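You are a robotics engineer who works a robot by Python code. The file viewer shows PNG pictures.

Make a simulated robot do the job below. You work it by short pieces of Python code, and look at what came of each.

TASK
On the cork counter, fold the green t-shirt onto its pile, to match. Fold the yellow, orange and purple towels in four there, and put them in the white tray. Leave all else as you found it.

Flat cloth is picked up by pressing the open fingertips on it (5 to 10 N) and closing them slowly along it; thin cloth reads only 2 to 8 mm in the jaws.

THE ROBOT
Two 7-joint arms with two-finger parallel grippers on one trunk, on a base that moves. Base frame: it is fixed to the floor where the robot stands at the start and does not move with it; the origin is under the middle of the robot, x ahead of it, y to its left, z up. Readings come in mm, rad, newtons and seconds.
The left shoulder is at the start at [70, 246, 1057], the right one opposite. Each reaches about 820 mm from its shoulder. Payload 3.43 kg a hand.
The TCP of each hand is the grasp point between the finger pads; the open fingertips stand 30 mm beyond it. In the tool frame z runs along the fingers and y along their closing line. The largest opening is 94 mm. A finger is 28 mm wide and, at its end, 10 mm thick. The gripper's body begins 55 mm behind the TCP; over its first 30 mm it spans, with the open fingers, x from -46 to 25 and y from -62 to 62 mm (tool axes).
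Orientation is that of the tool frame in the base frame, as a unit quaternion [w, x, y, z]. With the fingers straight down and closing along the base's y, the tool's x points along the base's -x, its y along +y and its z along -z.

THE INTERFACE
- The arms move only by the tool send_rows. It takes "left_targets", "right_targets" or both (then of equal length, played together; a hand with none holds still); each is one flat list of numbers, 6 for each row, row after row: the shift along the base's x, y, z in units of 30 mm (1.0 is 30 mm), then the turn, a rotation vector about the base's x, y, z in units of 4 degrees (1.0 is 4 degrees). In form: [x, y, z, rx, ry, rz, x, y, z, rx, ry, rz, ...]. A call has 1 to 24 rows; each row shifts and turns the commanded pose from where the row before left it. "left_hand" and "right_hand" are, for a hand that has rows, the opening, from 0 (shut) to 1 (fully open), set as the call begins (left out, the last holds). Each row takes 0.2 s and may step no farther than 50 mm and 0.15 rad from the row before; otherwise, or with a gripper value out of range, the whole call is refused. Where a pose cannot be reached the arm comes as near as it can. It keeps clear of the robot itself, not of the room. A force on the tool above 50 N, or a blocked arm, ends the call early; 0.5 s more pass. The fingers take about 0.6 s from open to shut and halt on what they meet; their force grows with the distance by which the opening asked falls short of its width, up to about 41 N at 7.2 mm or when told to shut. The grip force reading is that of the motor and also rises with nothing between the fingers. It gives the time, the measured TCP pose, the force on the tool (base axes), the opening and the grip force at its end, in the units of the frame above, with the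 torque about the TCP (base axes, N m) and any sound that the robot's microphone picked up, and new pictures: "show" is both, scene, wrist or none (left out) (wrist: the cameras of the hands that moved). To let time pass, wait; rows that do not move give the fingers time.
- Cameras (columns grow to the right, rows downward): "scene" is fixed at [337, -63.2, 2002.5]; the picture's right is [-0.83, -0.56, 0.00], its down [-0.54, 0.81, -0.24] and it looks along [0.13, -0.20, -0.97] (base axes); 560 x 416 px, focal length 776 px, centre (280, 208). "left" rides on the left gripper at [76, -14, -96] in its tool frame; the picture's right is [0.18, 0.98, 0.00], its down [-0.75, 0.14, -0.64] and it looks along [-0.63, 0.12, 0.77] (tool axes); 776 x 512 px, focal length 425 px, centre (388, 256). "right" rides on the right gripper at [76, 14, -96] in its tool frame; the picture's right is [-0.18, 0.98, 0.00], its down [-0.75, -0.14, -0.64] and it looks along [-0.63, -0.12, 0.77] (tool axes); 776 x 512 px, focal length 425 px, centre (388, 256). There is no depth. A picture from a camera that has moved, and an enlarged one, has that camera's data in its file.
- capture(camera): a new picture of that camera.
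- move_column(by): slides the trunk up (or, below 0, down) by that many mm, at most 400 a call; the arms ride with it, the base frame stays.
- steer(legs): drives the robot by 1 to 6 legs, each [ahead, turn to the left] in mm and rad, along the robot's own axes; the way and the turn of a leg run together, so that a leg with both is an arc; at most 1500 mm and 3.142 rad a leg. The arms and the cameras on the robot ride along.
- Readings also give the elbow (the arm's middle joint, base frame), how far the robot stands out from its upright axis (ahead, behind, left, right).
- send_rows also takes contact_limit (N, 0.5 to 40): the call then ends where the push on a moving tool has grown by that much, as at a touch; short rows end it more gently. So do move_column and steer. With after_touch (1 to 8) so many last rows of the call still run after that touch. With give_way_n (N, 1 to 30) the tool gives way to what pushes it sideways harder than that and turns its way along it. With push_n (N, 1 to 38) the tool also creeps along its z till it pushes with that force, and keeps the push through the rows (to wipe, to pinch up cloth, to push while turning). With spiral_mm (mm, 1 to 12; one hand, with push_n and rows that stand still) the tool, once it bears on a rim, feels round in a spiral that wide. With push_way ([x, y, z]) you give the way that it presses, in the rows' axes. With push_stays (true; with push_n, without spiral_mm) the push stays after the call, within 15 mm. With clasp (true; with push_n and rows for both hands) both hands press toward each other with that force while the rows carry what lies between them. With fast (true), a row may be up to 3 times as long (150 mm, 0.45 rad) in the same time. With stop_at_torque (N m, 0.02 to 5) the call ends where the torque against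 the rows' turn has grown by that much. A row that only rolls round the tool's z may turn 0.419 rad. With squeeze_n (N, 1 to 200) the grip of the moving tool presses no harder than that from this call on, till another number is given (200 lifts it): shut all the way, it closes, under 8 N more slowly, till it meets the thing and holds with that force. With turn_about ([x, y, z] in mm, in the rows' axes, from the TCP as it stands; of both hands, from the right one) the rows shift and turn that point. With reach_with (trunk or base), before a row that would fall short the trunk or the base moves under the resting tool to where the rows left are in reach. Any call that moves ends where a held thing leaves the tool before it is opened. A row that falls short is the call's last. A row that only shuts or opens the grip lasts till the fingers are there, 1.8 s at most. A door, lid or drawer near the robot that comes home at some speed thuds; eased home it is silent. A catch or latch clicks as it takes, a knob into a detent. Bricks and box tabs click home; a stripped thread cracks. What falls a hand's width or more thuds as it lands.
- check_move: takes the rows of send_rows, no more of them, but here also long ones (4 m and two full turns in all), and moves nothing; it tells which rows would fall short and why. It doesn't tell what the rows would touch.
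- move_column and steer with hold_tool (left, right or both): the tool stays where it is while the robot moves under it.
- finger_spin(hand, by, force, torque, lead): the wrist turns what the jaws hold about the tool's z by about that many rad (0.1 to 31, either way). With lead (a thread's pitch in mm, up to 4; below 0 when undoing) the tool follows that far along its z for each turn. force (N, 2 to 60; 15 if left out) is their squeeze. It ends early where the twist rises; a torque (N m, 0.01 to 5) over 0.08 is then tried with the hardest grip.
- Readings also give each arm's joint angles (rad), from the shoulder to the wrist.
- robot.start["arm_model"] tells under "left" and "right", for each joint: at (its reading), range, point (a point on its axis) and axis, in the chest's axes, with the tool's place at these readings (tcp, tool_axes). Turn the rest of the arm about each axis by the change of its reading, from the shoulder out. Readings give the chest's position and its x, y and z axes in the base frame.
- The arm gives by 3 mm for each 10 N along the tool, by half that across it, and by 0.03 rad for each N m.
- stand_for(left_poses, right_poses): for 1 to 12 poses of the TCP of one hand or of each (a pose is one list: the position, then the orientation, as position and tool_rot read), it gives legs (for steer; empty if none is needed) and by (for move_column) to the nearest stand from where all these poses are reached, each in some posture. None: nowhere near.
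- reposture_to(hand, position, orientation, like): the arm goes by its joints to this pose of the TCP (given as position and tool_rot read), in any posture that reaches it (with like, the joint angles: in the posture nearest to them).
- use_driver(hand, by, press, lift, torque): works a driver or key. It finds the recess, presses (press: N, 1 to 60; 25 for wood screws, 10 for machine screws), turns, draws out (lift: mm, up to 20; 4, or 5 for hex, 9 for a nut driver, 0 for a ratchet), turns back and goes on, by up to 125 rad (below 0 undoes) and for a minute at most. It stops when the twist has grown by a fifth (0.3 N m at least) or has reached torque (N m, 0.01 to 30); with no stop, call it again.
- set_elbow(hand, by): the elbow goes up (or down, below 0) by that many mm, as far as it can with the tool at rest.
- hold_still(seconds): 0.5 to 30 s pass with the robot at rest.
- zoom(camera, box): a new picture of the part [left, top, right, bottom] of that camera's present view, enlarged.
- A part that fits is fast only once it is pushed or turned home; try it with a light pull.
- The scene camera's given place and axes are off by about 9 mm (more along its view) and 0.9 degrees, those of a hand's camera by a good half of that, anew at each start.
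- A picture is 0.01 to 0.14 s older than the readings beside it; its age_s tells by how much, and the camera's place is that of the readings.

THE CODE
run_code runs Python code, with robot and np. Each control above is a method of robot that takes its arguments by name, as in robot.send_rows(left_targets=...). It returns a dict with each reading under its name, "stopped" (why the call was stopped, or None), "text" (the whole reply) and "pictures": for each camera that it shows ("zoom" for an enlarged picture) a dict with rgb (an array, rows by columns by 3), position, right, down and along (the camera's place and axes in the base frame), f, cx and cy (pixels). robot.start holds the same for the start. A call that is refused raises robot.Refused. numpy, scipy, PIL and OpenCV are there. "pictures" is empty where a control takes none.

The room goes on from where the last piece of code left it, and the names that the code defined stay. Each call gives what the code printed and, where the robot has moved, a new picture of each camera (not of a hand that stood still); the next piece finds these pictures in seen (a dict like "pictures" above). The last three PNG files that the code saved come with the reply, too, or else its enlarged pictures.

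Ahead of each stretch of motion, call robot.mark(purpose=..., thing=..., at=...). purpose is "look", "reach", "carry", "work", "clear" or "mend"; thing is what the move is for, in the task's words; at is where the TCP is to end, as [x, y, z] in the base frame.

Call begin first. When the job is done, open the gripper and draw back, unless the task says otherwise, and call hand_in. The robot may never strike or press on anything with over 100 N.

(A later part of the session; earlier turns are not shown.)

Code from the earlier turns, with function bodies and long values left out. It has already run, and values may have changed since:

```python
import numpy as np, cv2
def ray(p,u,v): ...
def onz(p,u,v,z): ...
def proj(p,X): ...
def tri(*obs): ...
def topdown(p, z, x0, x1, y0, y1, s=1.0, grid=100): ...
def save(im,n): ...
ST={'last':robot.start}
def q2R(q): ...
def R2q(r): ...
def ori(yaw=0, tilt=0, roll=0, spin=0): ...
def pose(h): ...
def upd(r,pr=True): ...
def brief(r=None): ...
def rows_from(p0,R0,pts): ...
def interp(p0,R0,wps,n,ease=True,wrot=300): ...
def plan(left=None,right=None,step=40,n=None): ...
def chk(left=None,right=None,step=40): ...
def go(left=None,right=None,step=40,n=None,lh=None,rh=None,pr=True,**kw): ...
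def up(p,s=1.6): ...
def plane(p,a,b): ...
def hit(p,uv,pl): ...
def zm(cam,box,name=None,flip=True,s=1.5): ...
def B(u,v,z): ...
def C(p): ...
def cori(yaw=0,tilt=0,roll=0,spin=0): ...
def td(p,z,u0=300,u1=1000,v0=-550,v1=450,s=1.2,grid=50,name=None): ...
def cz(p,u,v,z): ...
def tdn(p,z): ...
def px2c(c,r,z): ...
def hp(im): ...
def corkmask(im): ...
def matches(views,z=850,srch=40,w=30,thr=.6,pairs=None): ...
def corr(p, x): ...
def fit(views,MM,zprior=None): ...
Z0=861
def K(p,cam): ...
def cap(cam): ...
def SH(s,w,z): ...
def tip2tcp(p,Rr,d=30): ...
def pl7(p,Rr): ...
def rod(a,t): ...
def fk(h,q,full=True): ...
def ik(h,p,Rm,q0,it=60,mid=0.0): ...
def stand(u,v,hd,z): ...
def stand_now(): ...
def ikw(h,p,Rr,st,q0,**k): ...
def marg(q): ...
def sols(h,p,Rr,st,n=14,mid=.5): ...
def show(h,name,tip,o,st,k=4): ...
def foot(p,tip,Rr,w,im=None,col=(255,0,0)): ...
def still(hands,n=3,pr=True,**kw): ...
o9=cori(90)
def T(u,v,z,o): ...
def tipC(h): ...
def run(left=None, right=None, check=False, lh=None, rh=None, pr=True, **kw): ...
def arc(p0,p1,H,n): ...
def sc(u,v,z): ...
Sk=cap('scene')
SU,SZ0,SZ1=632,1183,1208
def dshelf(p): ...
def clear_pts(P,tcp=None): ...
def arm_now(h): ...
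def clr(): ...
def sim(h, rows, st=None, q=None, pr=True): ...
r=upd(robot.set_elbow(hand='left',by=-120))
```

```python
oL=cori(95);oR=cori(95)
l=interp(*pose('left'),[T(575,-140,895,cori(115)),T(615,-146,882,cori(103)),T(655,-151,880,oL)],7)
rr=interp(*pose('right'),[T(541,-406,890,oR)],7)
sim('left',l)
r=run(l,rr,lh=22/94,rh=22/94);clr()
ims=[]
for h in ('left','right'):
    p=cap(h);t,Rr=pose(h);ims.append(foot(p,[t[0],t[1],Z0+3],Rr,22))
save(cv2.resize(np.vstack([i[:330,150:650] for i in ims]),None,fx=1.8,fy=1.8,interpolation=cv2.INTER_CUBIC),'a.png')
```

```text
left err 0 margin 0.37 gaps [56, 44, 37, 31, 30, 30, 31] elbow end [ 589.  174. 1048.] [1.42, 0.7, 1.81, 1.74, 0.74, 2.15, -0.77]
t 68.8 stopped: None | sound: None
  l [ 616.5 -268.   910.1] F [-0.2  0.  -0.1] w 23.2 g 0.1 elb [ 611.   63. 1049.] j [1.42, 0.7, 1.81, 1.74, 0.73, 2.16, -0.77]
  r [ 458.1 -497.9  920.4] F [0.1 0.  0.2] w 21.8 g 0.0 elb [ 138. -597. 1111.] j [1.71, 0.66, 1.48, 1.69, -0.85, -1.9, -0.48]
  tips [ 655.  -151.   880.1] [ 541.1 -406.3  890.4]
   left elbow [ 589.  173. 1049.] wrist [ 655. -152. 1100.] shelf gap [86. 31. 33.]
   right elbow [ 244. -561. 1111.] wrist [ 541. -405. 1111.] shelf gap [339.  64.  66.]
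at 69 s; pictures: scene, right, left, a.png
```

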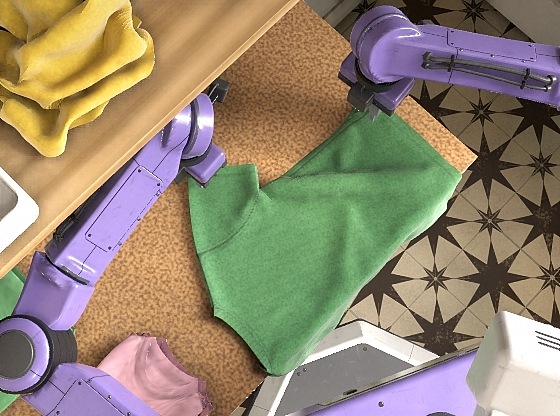

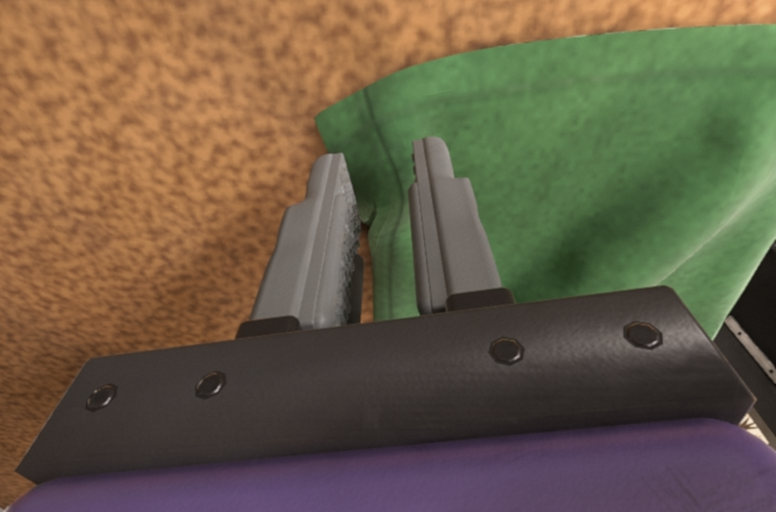

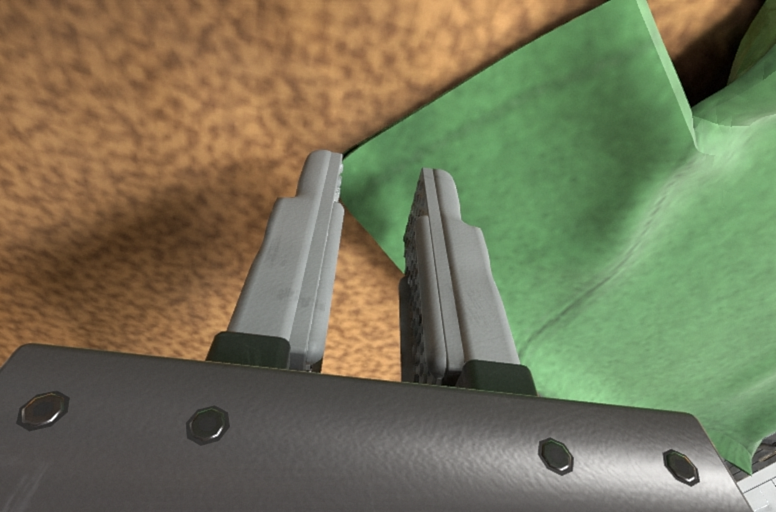

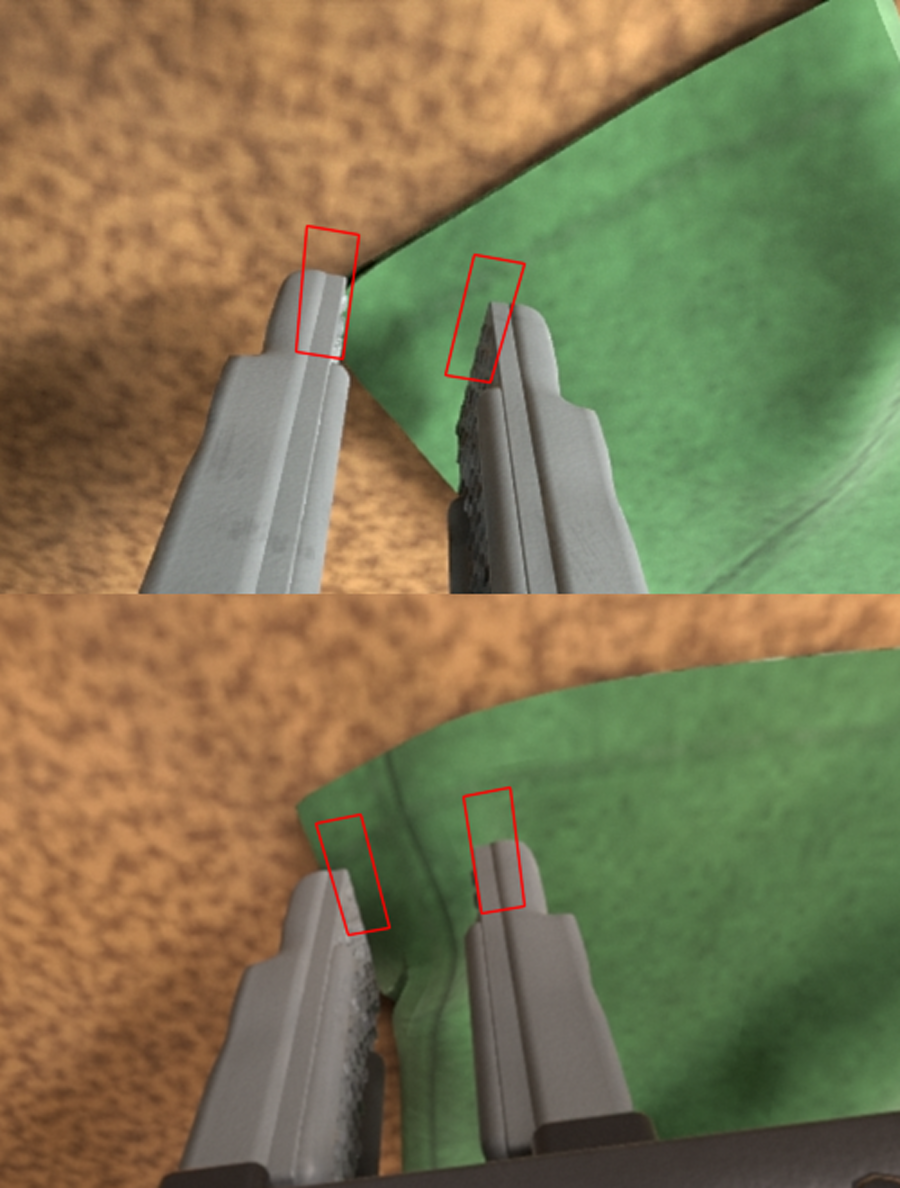

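```python
r=run([T(653,-151,870,oL),T(652,-151,863.5,oL),T(652,-151,860.5,oL)],[T(541,-407,876,oR),T(541,-407,868,oR),T(541,-407,866,oR)])
r=still(['left','right'],3,left_hand=0,right_hand=0,squeeze_n=20)
zm('left',[310,90,470,230],'a.png',flip=False);zm('right',[310,80,460,210],'b.png',flip=False);
```

```text
t 69.9 stopped: None | sound: None
  l [ 612.8 -267.4  892.6] F [-0.3  0.7  5.6] w 20.6 g 1.7 elb [ 610.   66. 1040.] j [1.38, 0.71, 1.81, 1.76, 0.72, 2.11, -0.74]
  r [ 457.5 -498.8  895.9] F [ 0.2 -0.5  0.2] w 21.8 g 0.0 elb [ 137. -598. 1100.] j [1.67, 0.67, 1.47, 1.7, -0.92, -1.83, -0.51]
  tips [ 651.4 -151.3  862.6] [ 540.9 -407.   865.9]
t 72.0 stopped: None | sound: None
  l [ 612.8 -267.1  892.7] F [-0.7 -0.4  5.1] w 1.9 g 21.3 elb [ 610.   66. 1040.] j [1.38, 0.71, 1.81, 1.75, 0.72, 2.11, -0.75]
  r [ 457.8 -499.1  896.5] F [-0.1  0.3  0.2] w 2.4 g 21.2 elb [ 137. -598. 1101.] j [1.67, 0.67, 1.47, 1.69, -0.91, -1.84, -0.51]
at 72 s; pictures: scene, right, left, a.png, b.png
```

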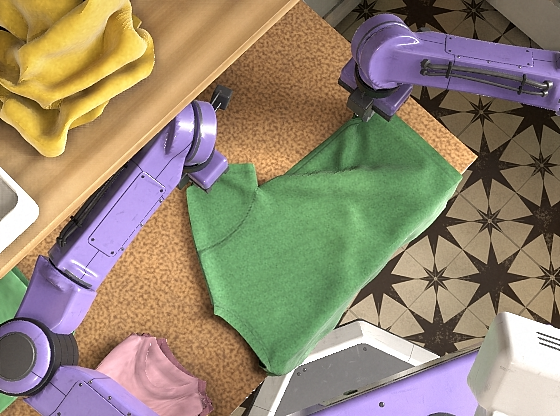

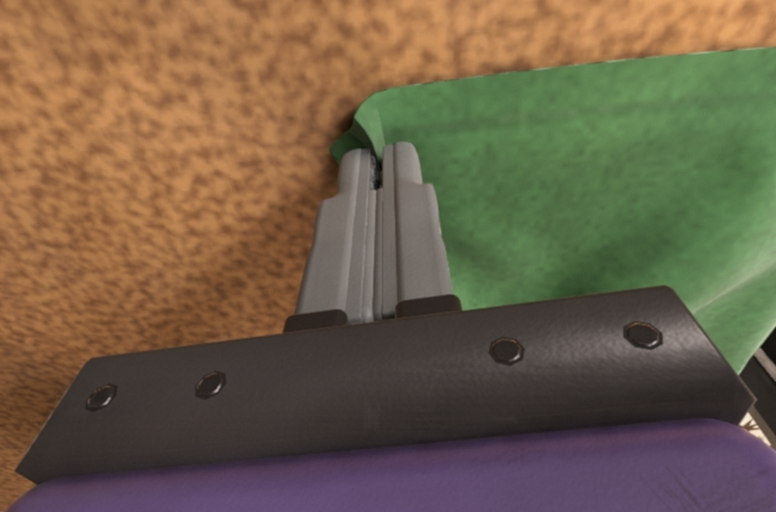

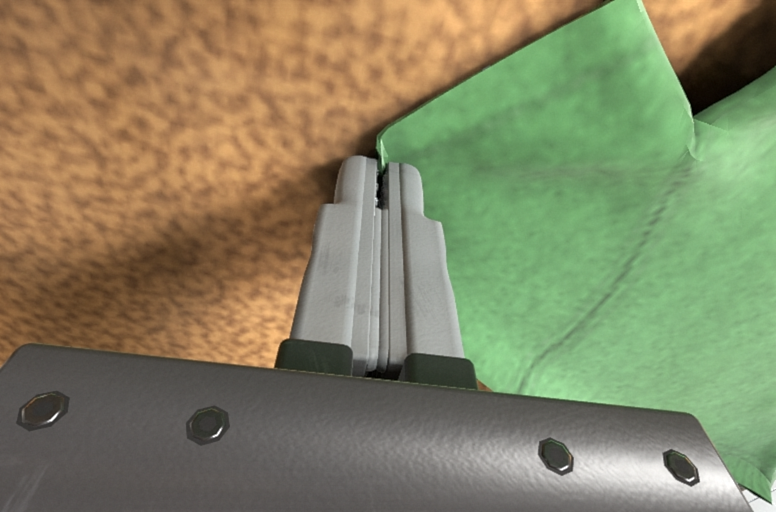

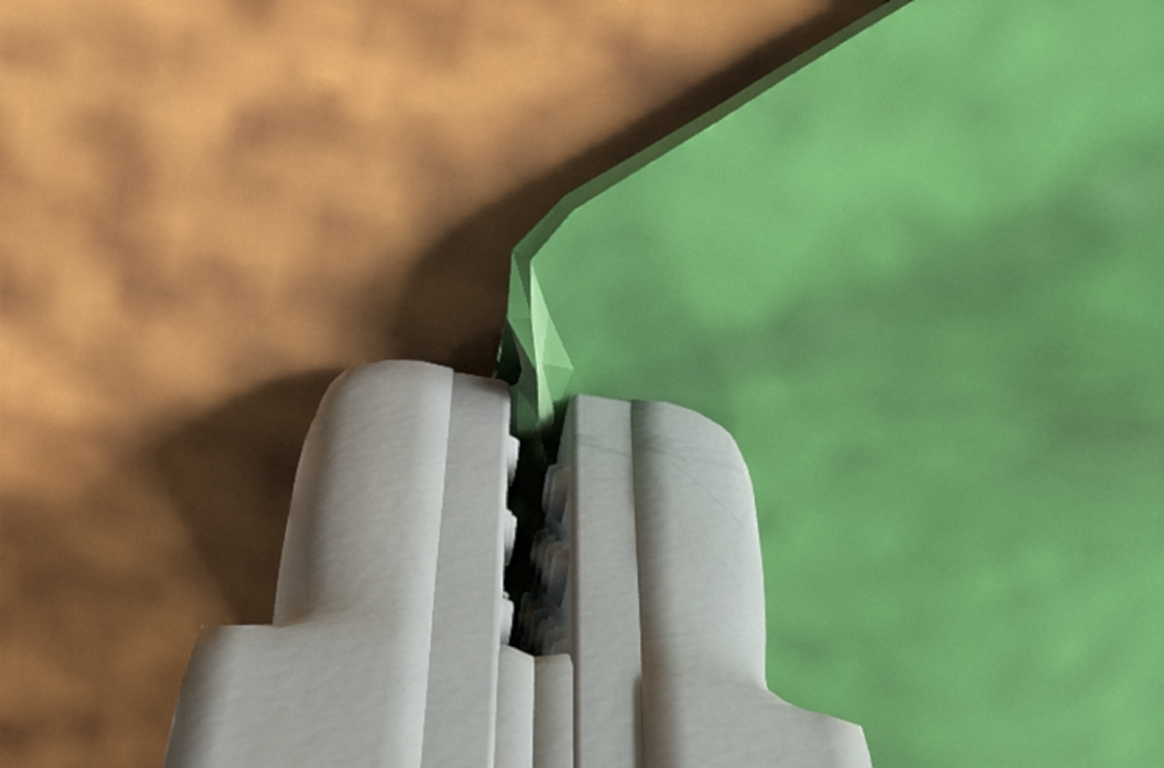

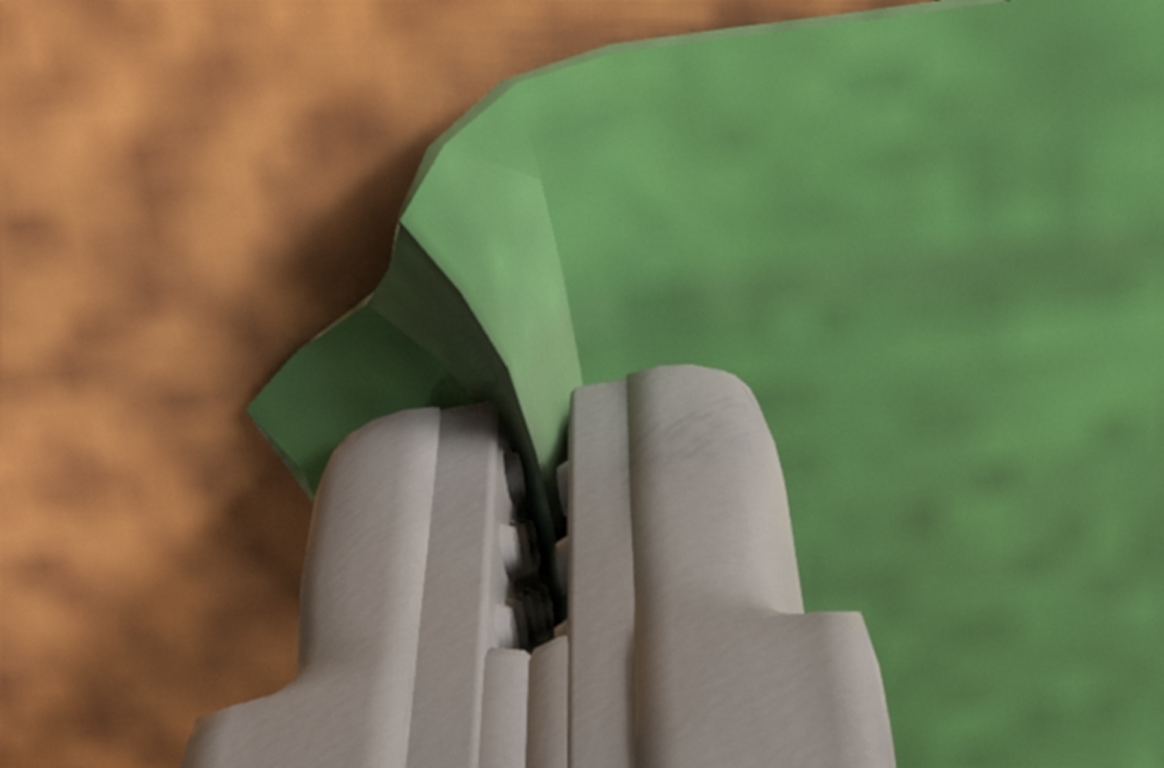

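```python
n=16
l=interp(*pose('left'),[T(662,-146,876,cori(94,0,-8)),T(730,-118,884,cori(92,0,-28)),T(800,-100,886,cori(90,0,-38)),T(875,-92,886,cori(90,0,-40))],n)
rr=interp(*pose('right'),[T(558,-409,878,cori(94,0,-8)),T(640,-410,884,cori(92,0,-28)),T(720,-405,886,cori(90,0,-38)),T(800,-402,886,cori(90,0,-40))],n)
sim('left',l);sim('right',rr)
ok=run(l,rr,check=True)
```

```text
left err 0 margin 0.6 gaps [45, 39, 37, 39, 41, 44, 48, 52, 57, 62, 67, 72, 73, 74, 75, 76] elbow end [ 581.  207. 1047.] [1.4, 0.82, 1.73, 1.57, 0.32, 1.62, -0.8]
right err 0 margin 0.64 gaps [81, 82, 84, 84, 85, 86, 87, 88, 84, 81, 80, 78, 75, 74, 75, 76] elbow end [ 331. -477. 1055.] [1.48, 0.24, 1.66, 1.01, -1.64, -1.08, -0.88]
16 every row is in reach
at 72 s; pictures: scene
```

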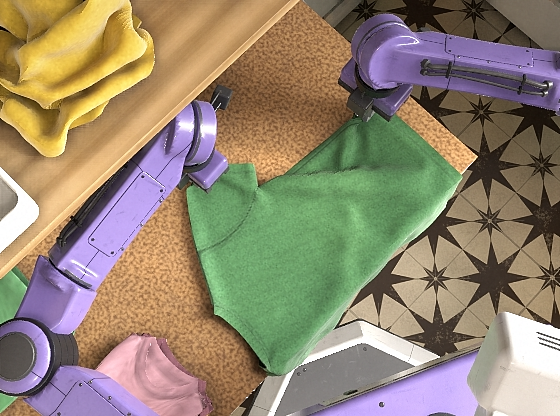

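```python
robot.mark(purpose='mend',thing='green t-shirt',at=l[-1][0].tolist())
r=run(l,rr,lh=0,rh=0,squeeze_n=200);clr()
Sk=cap('scene');td(Sk,Z0+3,250,800,-520,150,1.7,name='a.png');
```

```text
t 75.7 stopped: None | sound: None
  l [ 825.4 -246.7  906.8] F [-0.8  0.3 -1.8] w 1.5 g 41.0 elb [ 609.   98. 1045.] j [1.4, 0.82, 1.73, 1.57, 0.32, 1.61, -0.8]
  r [ 695.4 -537.1  908. ] F [-0.8  0.4  1.7] w 2.2 g 40.4 elb [ 240. -530. 1055.] j [1.48, 0.24, 1.66, 1.01, -1.65, -1.08, -0.87]
  tips [875.8 -92.2 883.8] [ 800.9 -401.5  885. ]
   left elbow [ 582.  207. 1045.] wrist [ 734.  -92. 1052.] shelf gap [92. 79. 81.]
   right elbow [ 332. -477. 1055.] wrist [ 659. -401. 1054.] shelf gap [271.  77.  79.]
at 76 s; pictures: scene, right, left, a.png
```

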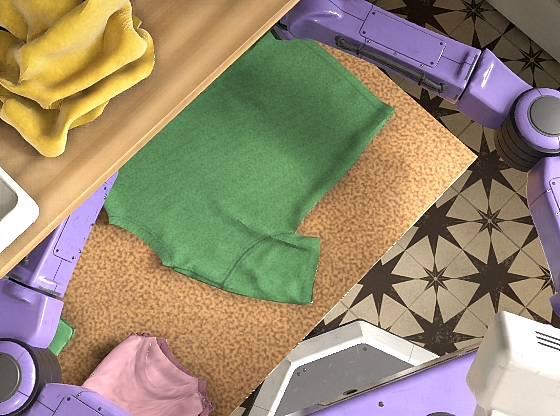

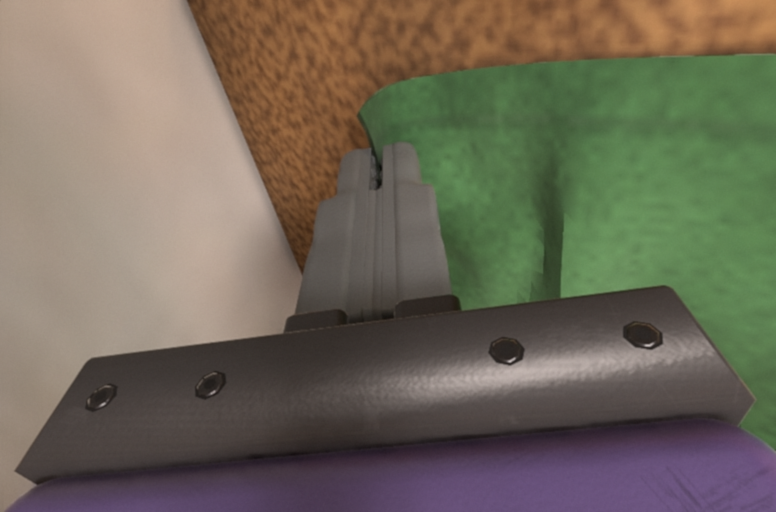

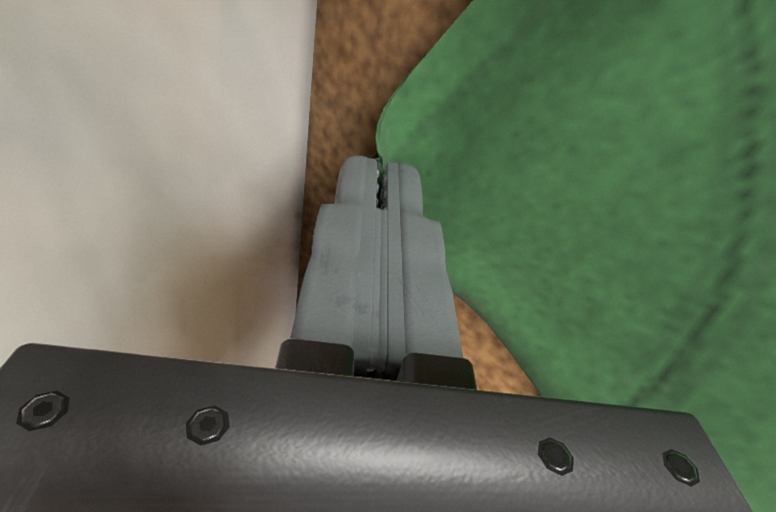

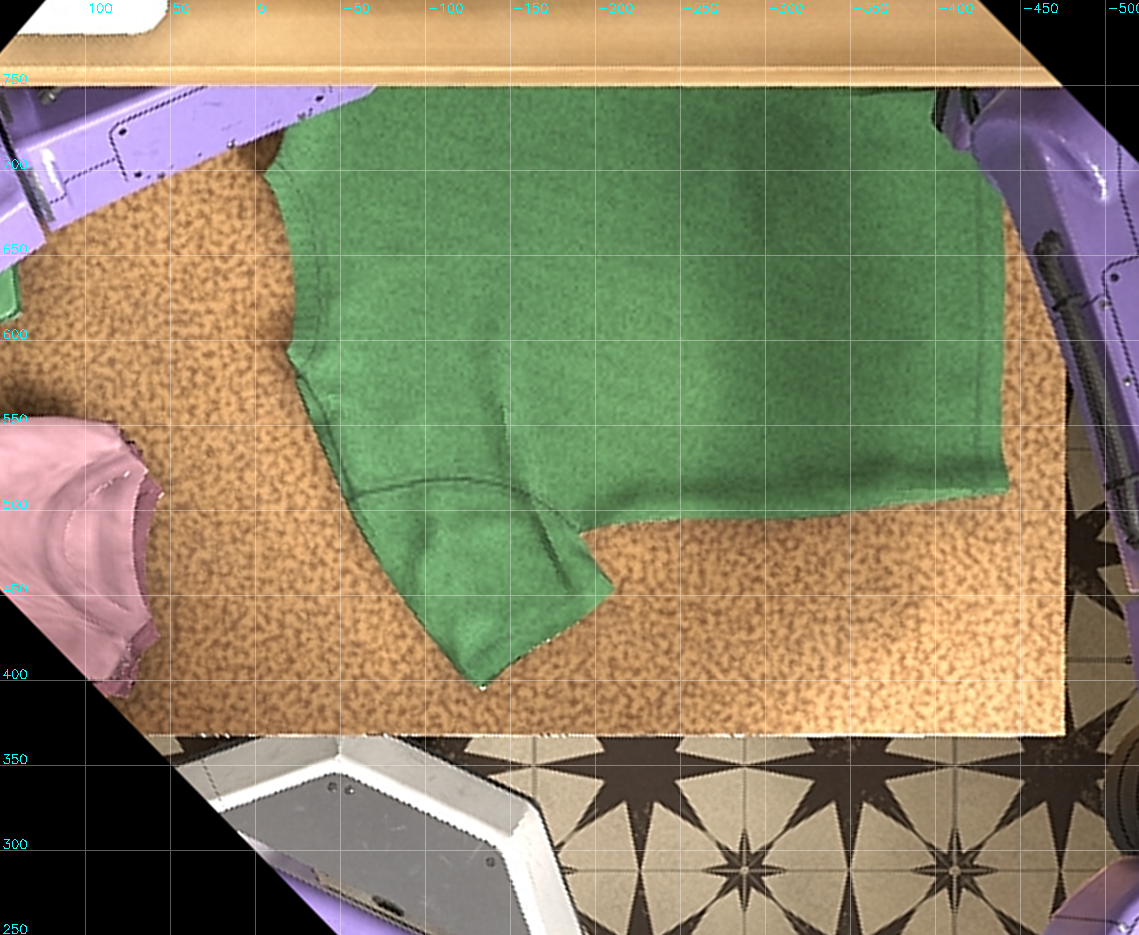

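```python
n=16
aL=arc(tipC('left'),[597,-95,880],108,n);aR=arc(tipC('right'),[686,-403,879],36,n)
rl=[-40-14*np.sin(np.pi*min(1,(k+1)/n))**.7 for k in range(n)]
l=[T(*p,cori(90,0,a)) for p,a in zip(aL,rl)];rr=[T(*p,cori(90,0,-40)) for p in aR]
sim('left',l);sim('right',rr)
ok=run(l,rr,check=True)
```

```text
left err 0 margin 0.04 gaps [69, 56, 43, 32, 23, 19, 27, 44, 47, 43, 41, 40, 42, 49, 60, 76] elbow end [ 581.  216. 1062.] [1.5, 0.86, 1.52, 2.45, -0.04, 2.33, -0.47]
right err 0 margin 0.65 gaps [70, 63, 57, 52, 48, 46, 46, 49, 54, 61, 69, 77, 86, 95, 102, 109] elbow end [ 248. -560. 1055.] [1.48, 0.65, 1.6, 1.68, -1.76, -1.16, -0.54]
16 every row is in reach
at 76 s; pictures: scene
```

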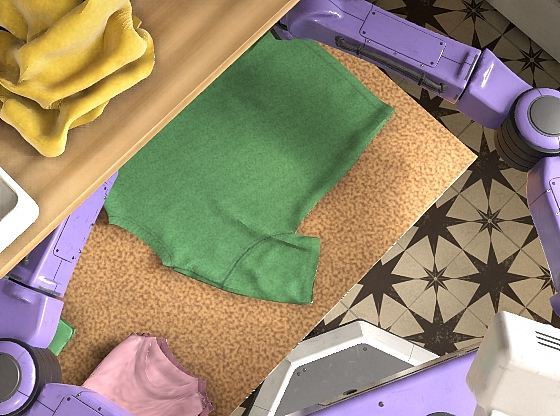

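```python
aL=arc(tipC('left'),[597,-95,880],102,n)
rl=[-43,-48,-53,-57,-59,-59,-58,-56,-53,-50,-47,-44,-42,-41,-40,-40]
l=[T(*p,cori(90,0,a)) for p,a in zip(aL,rl)]
sim('left',l)
if run(l,rr,check=True):
    robot.mark(purpose='work',thing='green t-shirt',at=l[-1][0].tolist())
    r=run(l,rr);clr()
    Sk=cap('scene');td(Sk,Z0+5,250,800,-520,150,1.7,name='a.png');
```

```text
left err 0 margin 0.07 gaps [66, 61, 58, 55, 50, 45, 48, 55, 51, 48, 47, 49, 53, 59, 67, 76] elbow end [ 581.  216. 1062.] [1.5, 0.86, 1.52, 2.45, -0.04, 2.33, -0.47]
16 every row is in reach
t 79.6 stopped: None | sound: None
  l [ 549.9 -198.6  902.7] F [ 0.5  0.6 -1. ] w 1.5 g 40.8 elb [ 610.  107. 1059.] j [1.49, 0.86, 1.53, 2.45, -0.06, 2.34, -0.48]
  r [ 582.  -517.8  902.5] F [-0.7 -0.4  2.1] w 2.2 g 40.9 elb [ 141. -596. 1055.] j [1.47, 0.65, 1.61, 1.68, -1.76, -1.16, -0.55]
  tips [596.3 -95.1 879.8] [ 685.9 -403.   879.5]
   left elbow [ 580.  217. 1059.] wrist [ 455.  -94. 1048.] shelf gap [ 80.  83. 173.]
   right elbow [ 248. -560. 1055.] wrist [ 544. -403. 1048.] shelf gap [350. 109. 111.]
at 80 s; pictures: scene, right, left, a.png
```

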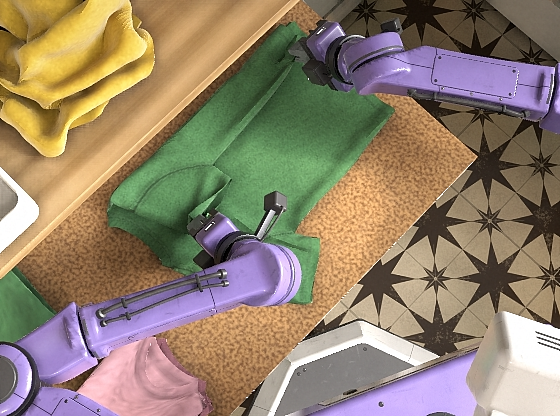

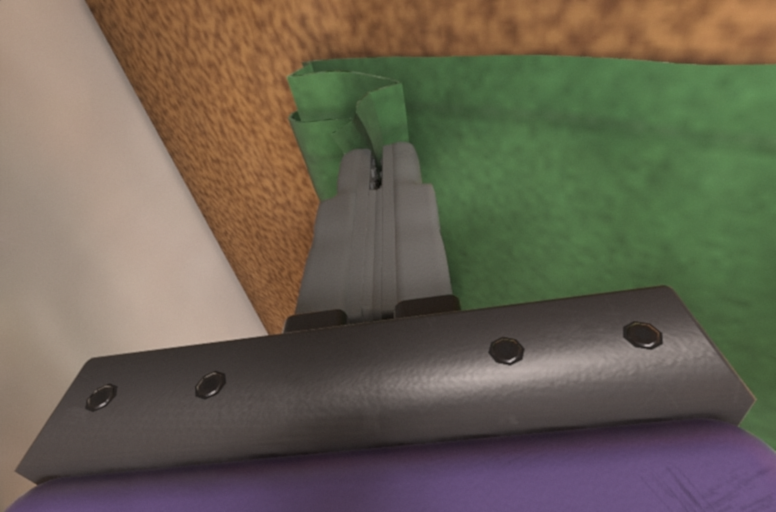

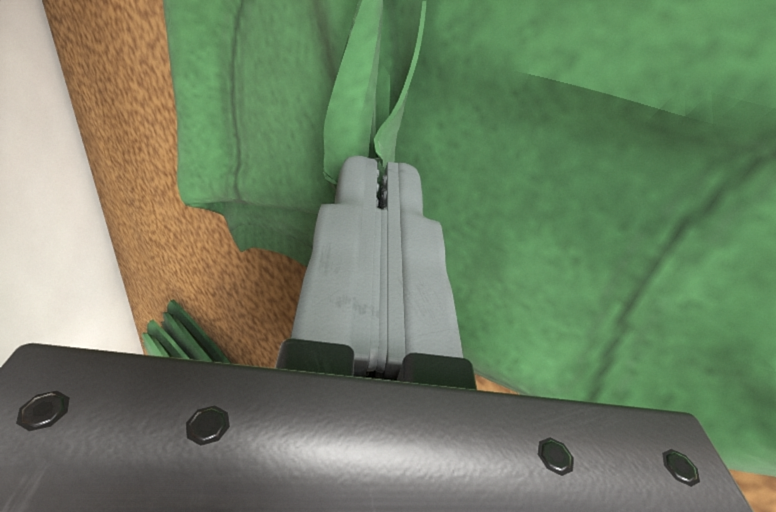

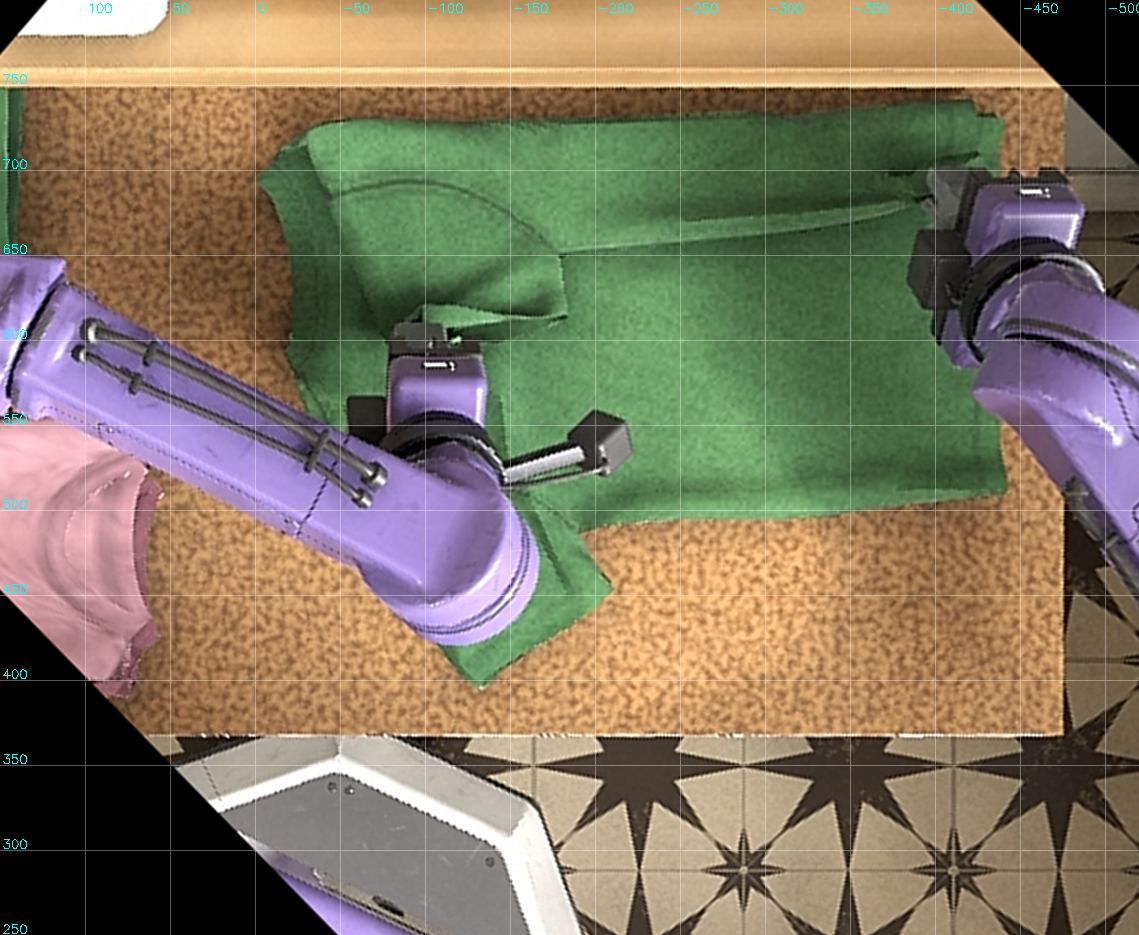

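```python
robot.mark(purpose='clear',thing='green t-shirt',at=B(565,-100,950).tolist())
l=[T(596,-95,880,cori(90,0,-40)),T(595,-95,882,cori(90,0,-40)),T(588,-95,888,cori(90,0,-36)),T(578,-96,900,cori(90,0,-29)),T(568,-98,914,cori(90,0,-22)),T(562,-100,922,cori(90,0,-17))]
rr=[T(686,-403,880,cori(90,0,-40)),T(685,-403,882,cori(90,0,-40)),T(676,-403,890,cori(90,0,-39)),T(664,-402,903,cori(90,0,-35)),T(652,-400,916,cori(90,0,-30)),T(645,-398,922,cori(90,0,-26))]
sim('left',l);sim('right',rr)
r=run(l,rr,lh=16/94,rh=16/94)
robot.mark(purpose='reach',thing='green t-shirt',at=B(412,-133,893).tolist())
r=upd(robot.steer(legs=[[-140,0]]));clr();print(tipC('left'),tipC('right'),C(r['chest position']))
Sk=cap('scene');td(Sk,Z0+5,250,800,-520,150,1.7,name='a.png');
```

```text
left err 0 margin 0.06 gaps [79, 78, 78, 79, 78, 74] elbow end [ 580.  217. 1060.] [1.45, 0.86, 1.88, 2.33, 0.46, 2.39, -0.63]
right err 0 margin 0.8 gaps [108, 107, 102, 85, 66, 52] elbow end [ 254. -557. 1093.] [1.63, 0.63, 1.62, 1.66, -1.33, -1.51, -0.52]
t 81.7 stopped: None | sound: None
  l [ 526.1 -199.2  950.6] F [ 0.4  0.1 -0.6] w 15.4 g 0.0 elb [ 610.  108. 1059.] j [1.44, 0.85, 1.88, 2.33, 0.46, 2.39, -0.64]
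  r [ 549.  -506.2  948.7] F [-0.4 -0.4  0.8] w 16.3 g 0.1 elb [ 148. -594. 1092.] j [1.62, 0.63, 1.62, 1.66, -1.33, -1.51, -0.52]
  tips [ 562.3 -100.   921.9] [ 645.2 -397.6  921.7]
t 83.6 stopped: None | sound: None
  l [ 413.3 -117.8  951. ] F [-0.6  0.6 -0.6] w 15.4 g 0.1 elb [ 497.  190. 1060.] j [1.45, 0.85, 1.88, 2.33, 0.46, 2.39, -0.64]
  r [ 434.9 -425.1  948.9] F [-0.2 -0.9  1.2] w 16.3 g 0.1 elb [  33. -512. 1093.] j [1.63, 0.63, 1.62, 1.66, -1.33, -1.51, -0.52]
   left elbow [ 455.  277. 1059.] wrist [ 372.  -40. 1133.] shelf gap [161. 164. 213.]
   right elbow [ 127. -497. 1093.] wrist [ 422. -339. 1120.] shelf gap [458. 168. 167.]
[436.6 -40.5 922.3] [ 518.3 -338.6  922. ] [   8.2   -3.9 1077.3]
at 84 s; pictures: scene, right, left, a.png
```

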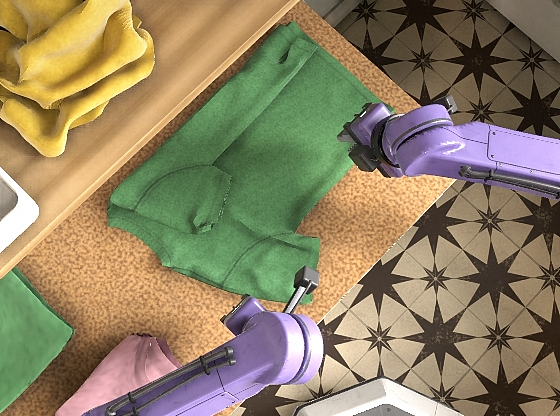

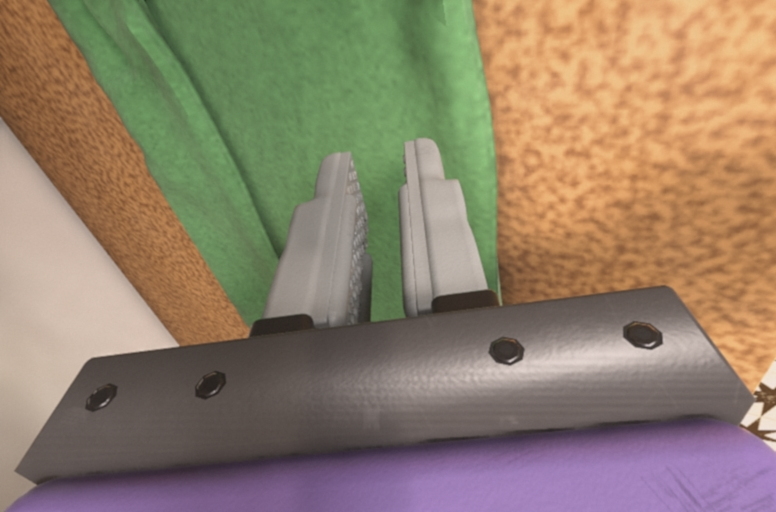

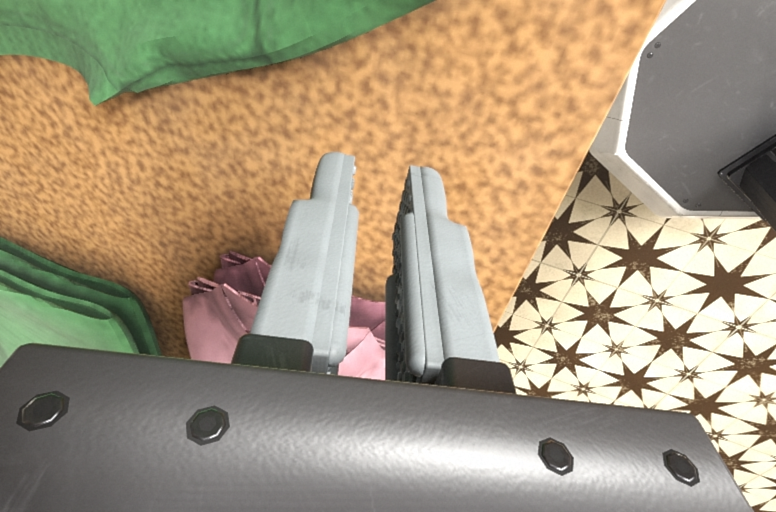

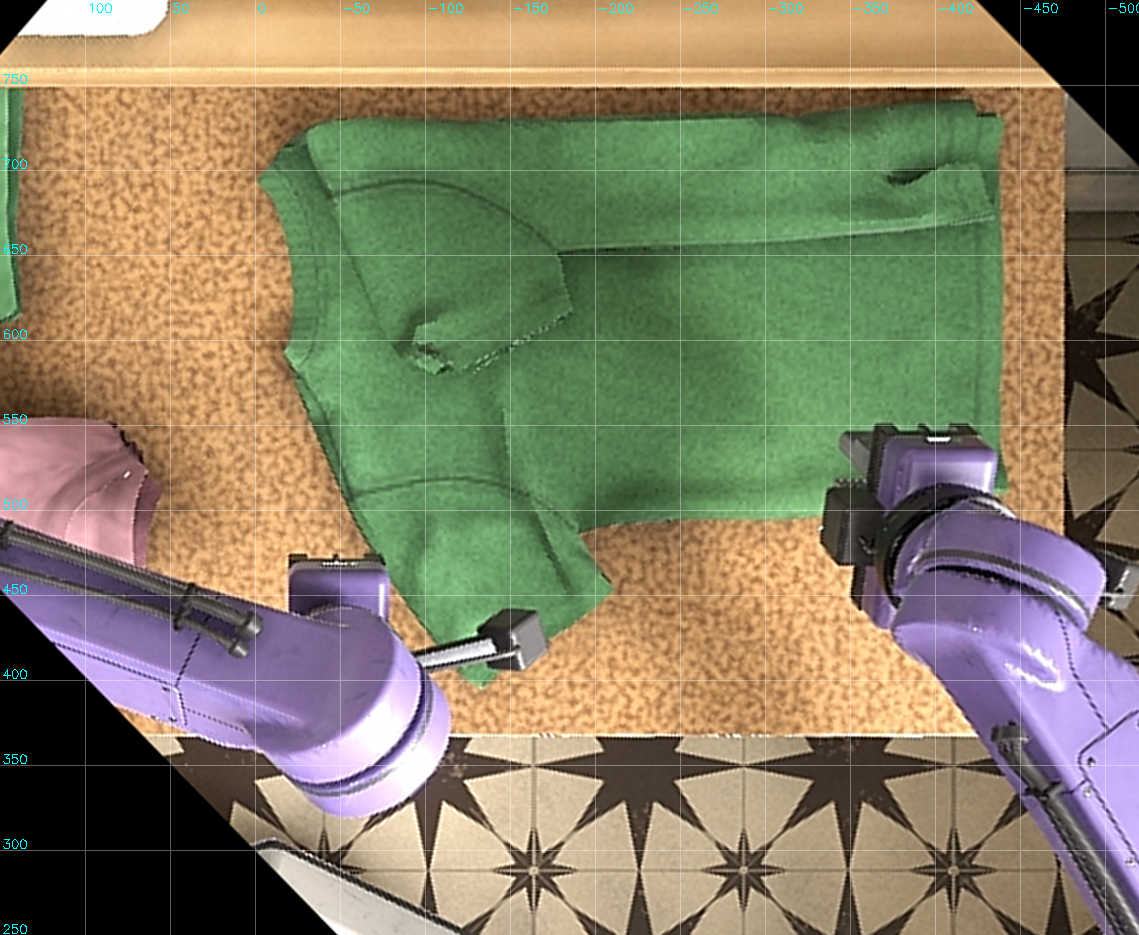

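```python
l=interp(*pose('left'),[T(415,-133,888,o9)],5);rr=interp(*pose('right'),[T(522,-430,897,o9)],5)
sim('left',l);sim('right',rr)
r=run(l,rr,lh=22/94,rh=22/94)
def feet(ws=(22,22),hands=('left','right'),z=Z0+3,name='a.png'):
    ims=[]
    for h,w in zip(hands,ws):
        p=cap(h);t,Rr=pose(h);d=Rr.apply([0,0,1]);ims.append(foot(p,t+d*(z-t[2])/d[2],Rr,w))
    save(cv2.resize(np.vstack([i[:330,150:650] for i in ims]),None,fx=1.8,fy=1.8,interpolation=cv2.INTER_CUBIC),name)
feet();Zr=K(zm('right',[300,50,470,220],'b.png',flip=False),'right')
```

```text
left err 0 margin 0.24 gaps [161, 163, 168, 173, 173] elbow end [ 464.  188. 1021.] [1.32, 0.53, 1.91, 1.95, 0.58, 2.34, -0.62]
right err 0 margin 0.75 gaps [154, 131, 108, 87, 76] elbow end [ 187. -443. 1099.] [1.65, 0.35, 1.55, 0.92, -0.87, -1.98, -0.79]
t 85.2 stopped: None | sound: None
  l [ 382.7 -206.1  918.8] F [-0.1 -0.2 -0.5] w 21.4 g 0.0 elb [ 490.  101. 1025.] j [1.33, 0.54, 1.9, 1.96, 0.59, 2.32, -0.61]
  r [ 433.7 -517.2  928.2] F [0.1 0.6 0.4] w 22.3 g 0.0 elb [ 101. -470. 1098.] j [1.64, 0.36, 1.56, 0.94, -0.87, -1.99, -0.79]
  tips [ 413.9 -132.9  888.8] [ 520.8 -429.5  898.2]
at 85 s; pictures: scene, right, left, a.png, b.png
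```

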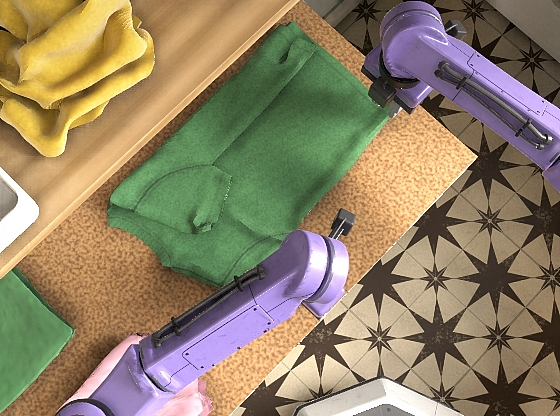

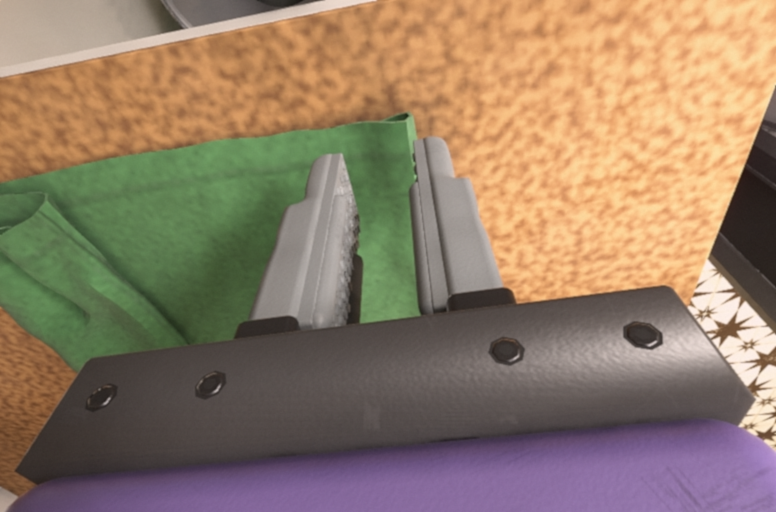

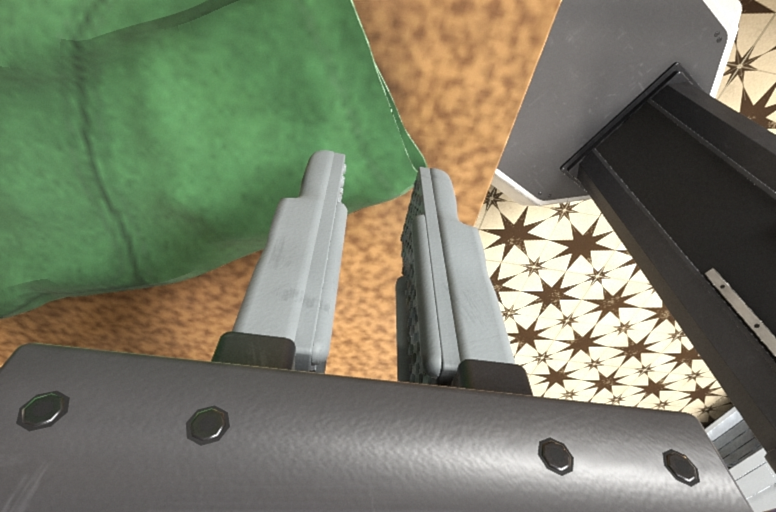

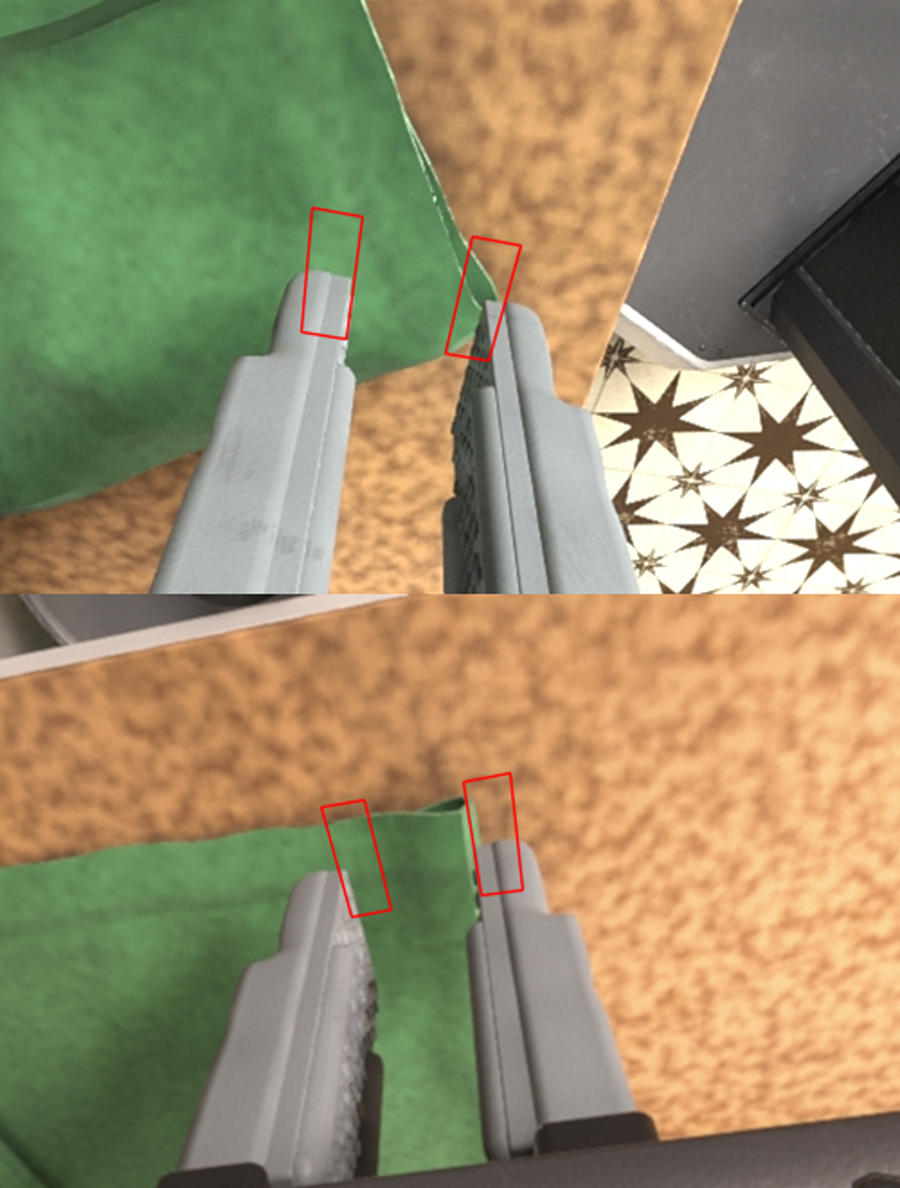

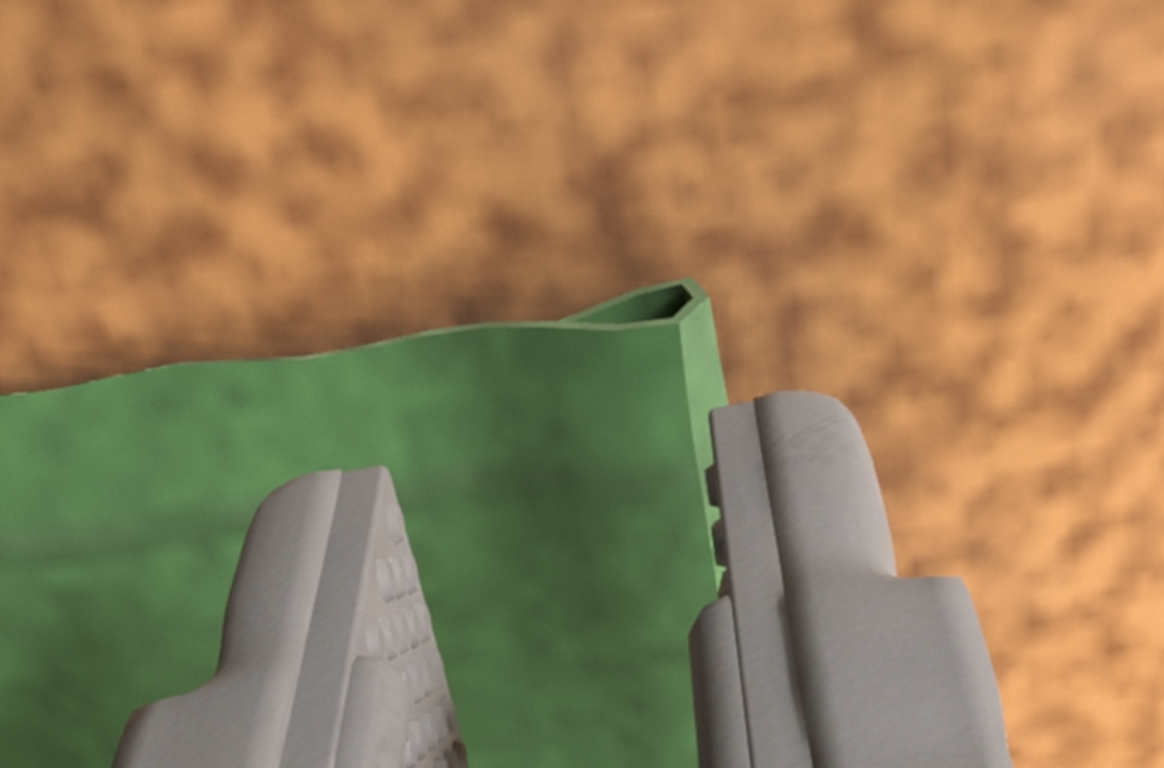

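```python
r=run([T(414,-130,874,o9),T(414,-130,864.5,o9),T(414,-130,860.5,o9)],[T(526,-423,878,o9),T(527,-422,866,o9),T(527,-422,861,o9)])
r=still(['left','right'],3,left_hand=0,right_hand=0,squeeze_n=20)
zm('left',[310,90,470,230],'a.png',flip=False);zm('right',[310,80,460,210],'b.png',flip=False)
Sk=cap('scene');td(Sk,Z0+5,250,800,-520,150,1.7,name='c.png');
```

```text
t 86.2 stopped: None | sound: None
  l [ 384.2 -203.1  892.6] F [ 2.  -0.2  5.8] w 21.4 g 0.1 elb [ 487.  107. 1006.] j [1.25, 0.55, 1.9, 1.97, 0.54, 2.29, -0.61]
  r [ 442.2 -511.2  892.9] F [ 0.4 -1.4  4.7] w 22.3 g 0.1 elb [ 112. -462. 1084.] j [1.59, 0.31, 1.53, 0.89, -0.92, -1.91, -0.83]
  tips [ 414.9 -129.8  862.6] [ 527.8 -422.1  862.9]
t 87.9 stopped: None | sound: None
  l [ 383.3 -203.1  892.7] F [ 0.8 -0.7  5. ] w 0.0 g 31.4 elb [ 487.  107. 1006.] j [1.25, 0.55, 1.9, 1.97, 0.54, 2.29, -0.61]
  r [ 441.8 -510.8  892.9] F [-1.   0.9  4.9] w 0.0 g 32.3 elb [ 111.  -462.9 1084. ] j [1.59, 0.32, 1.53, 0.89, -0.92, -1.9, -0.83]
at 88 s; pictures: scene, right, left, a.png, b.png, c.png
```

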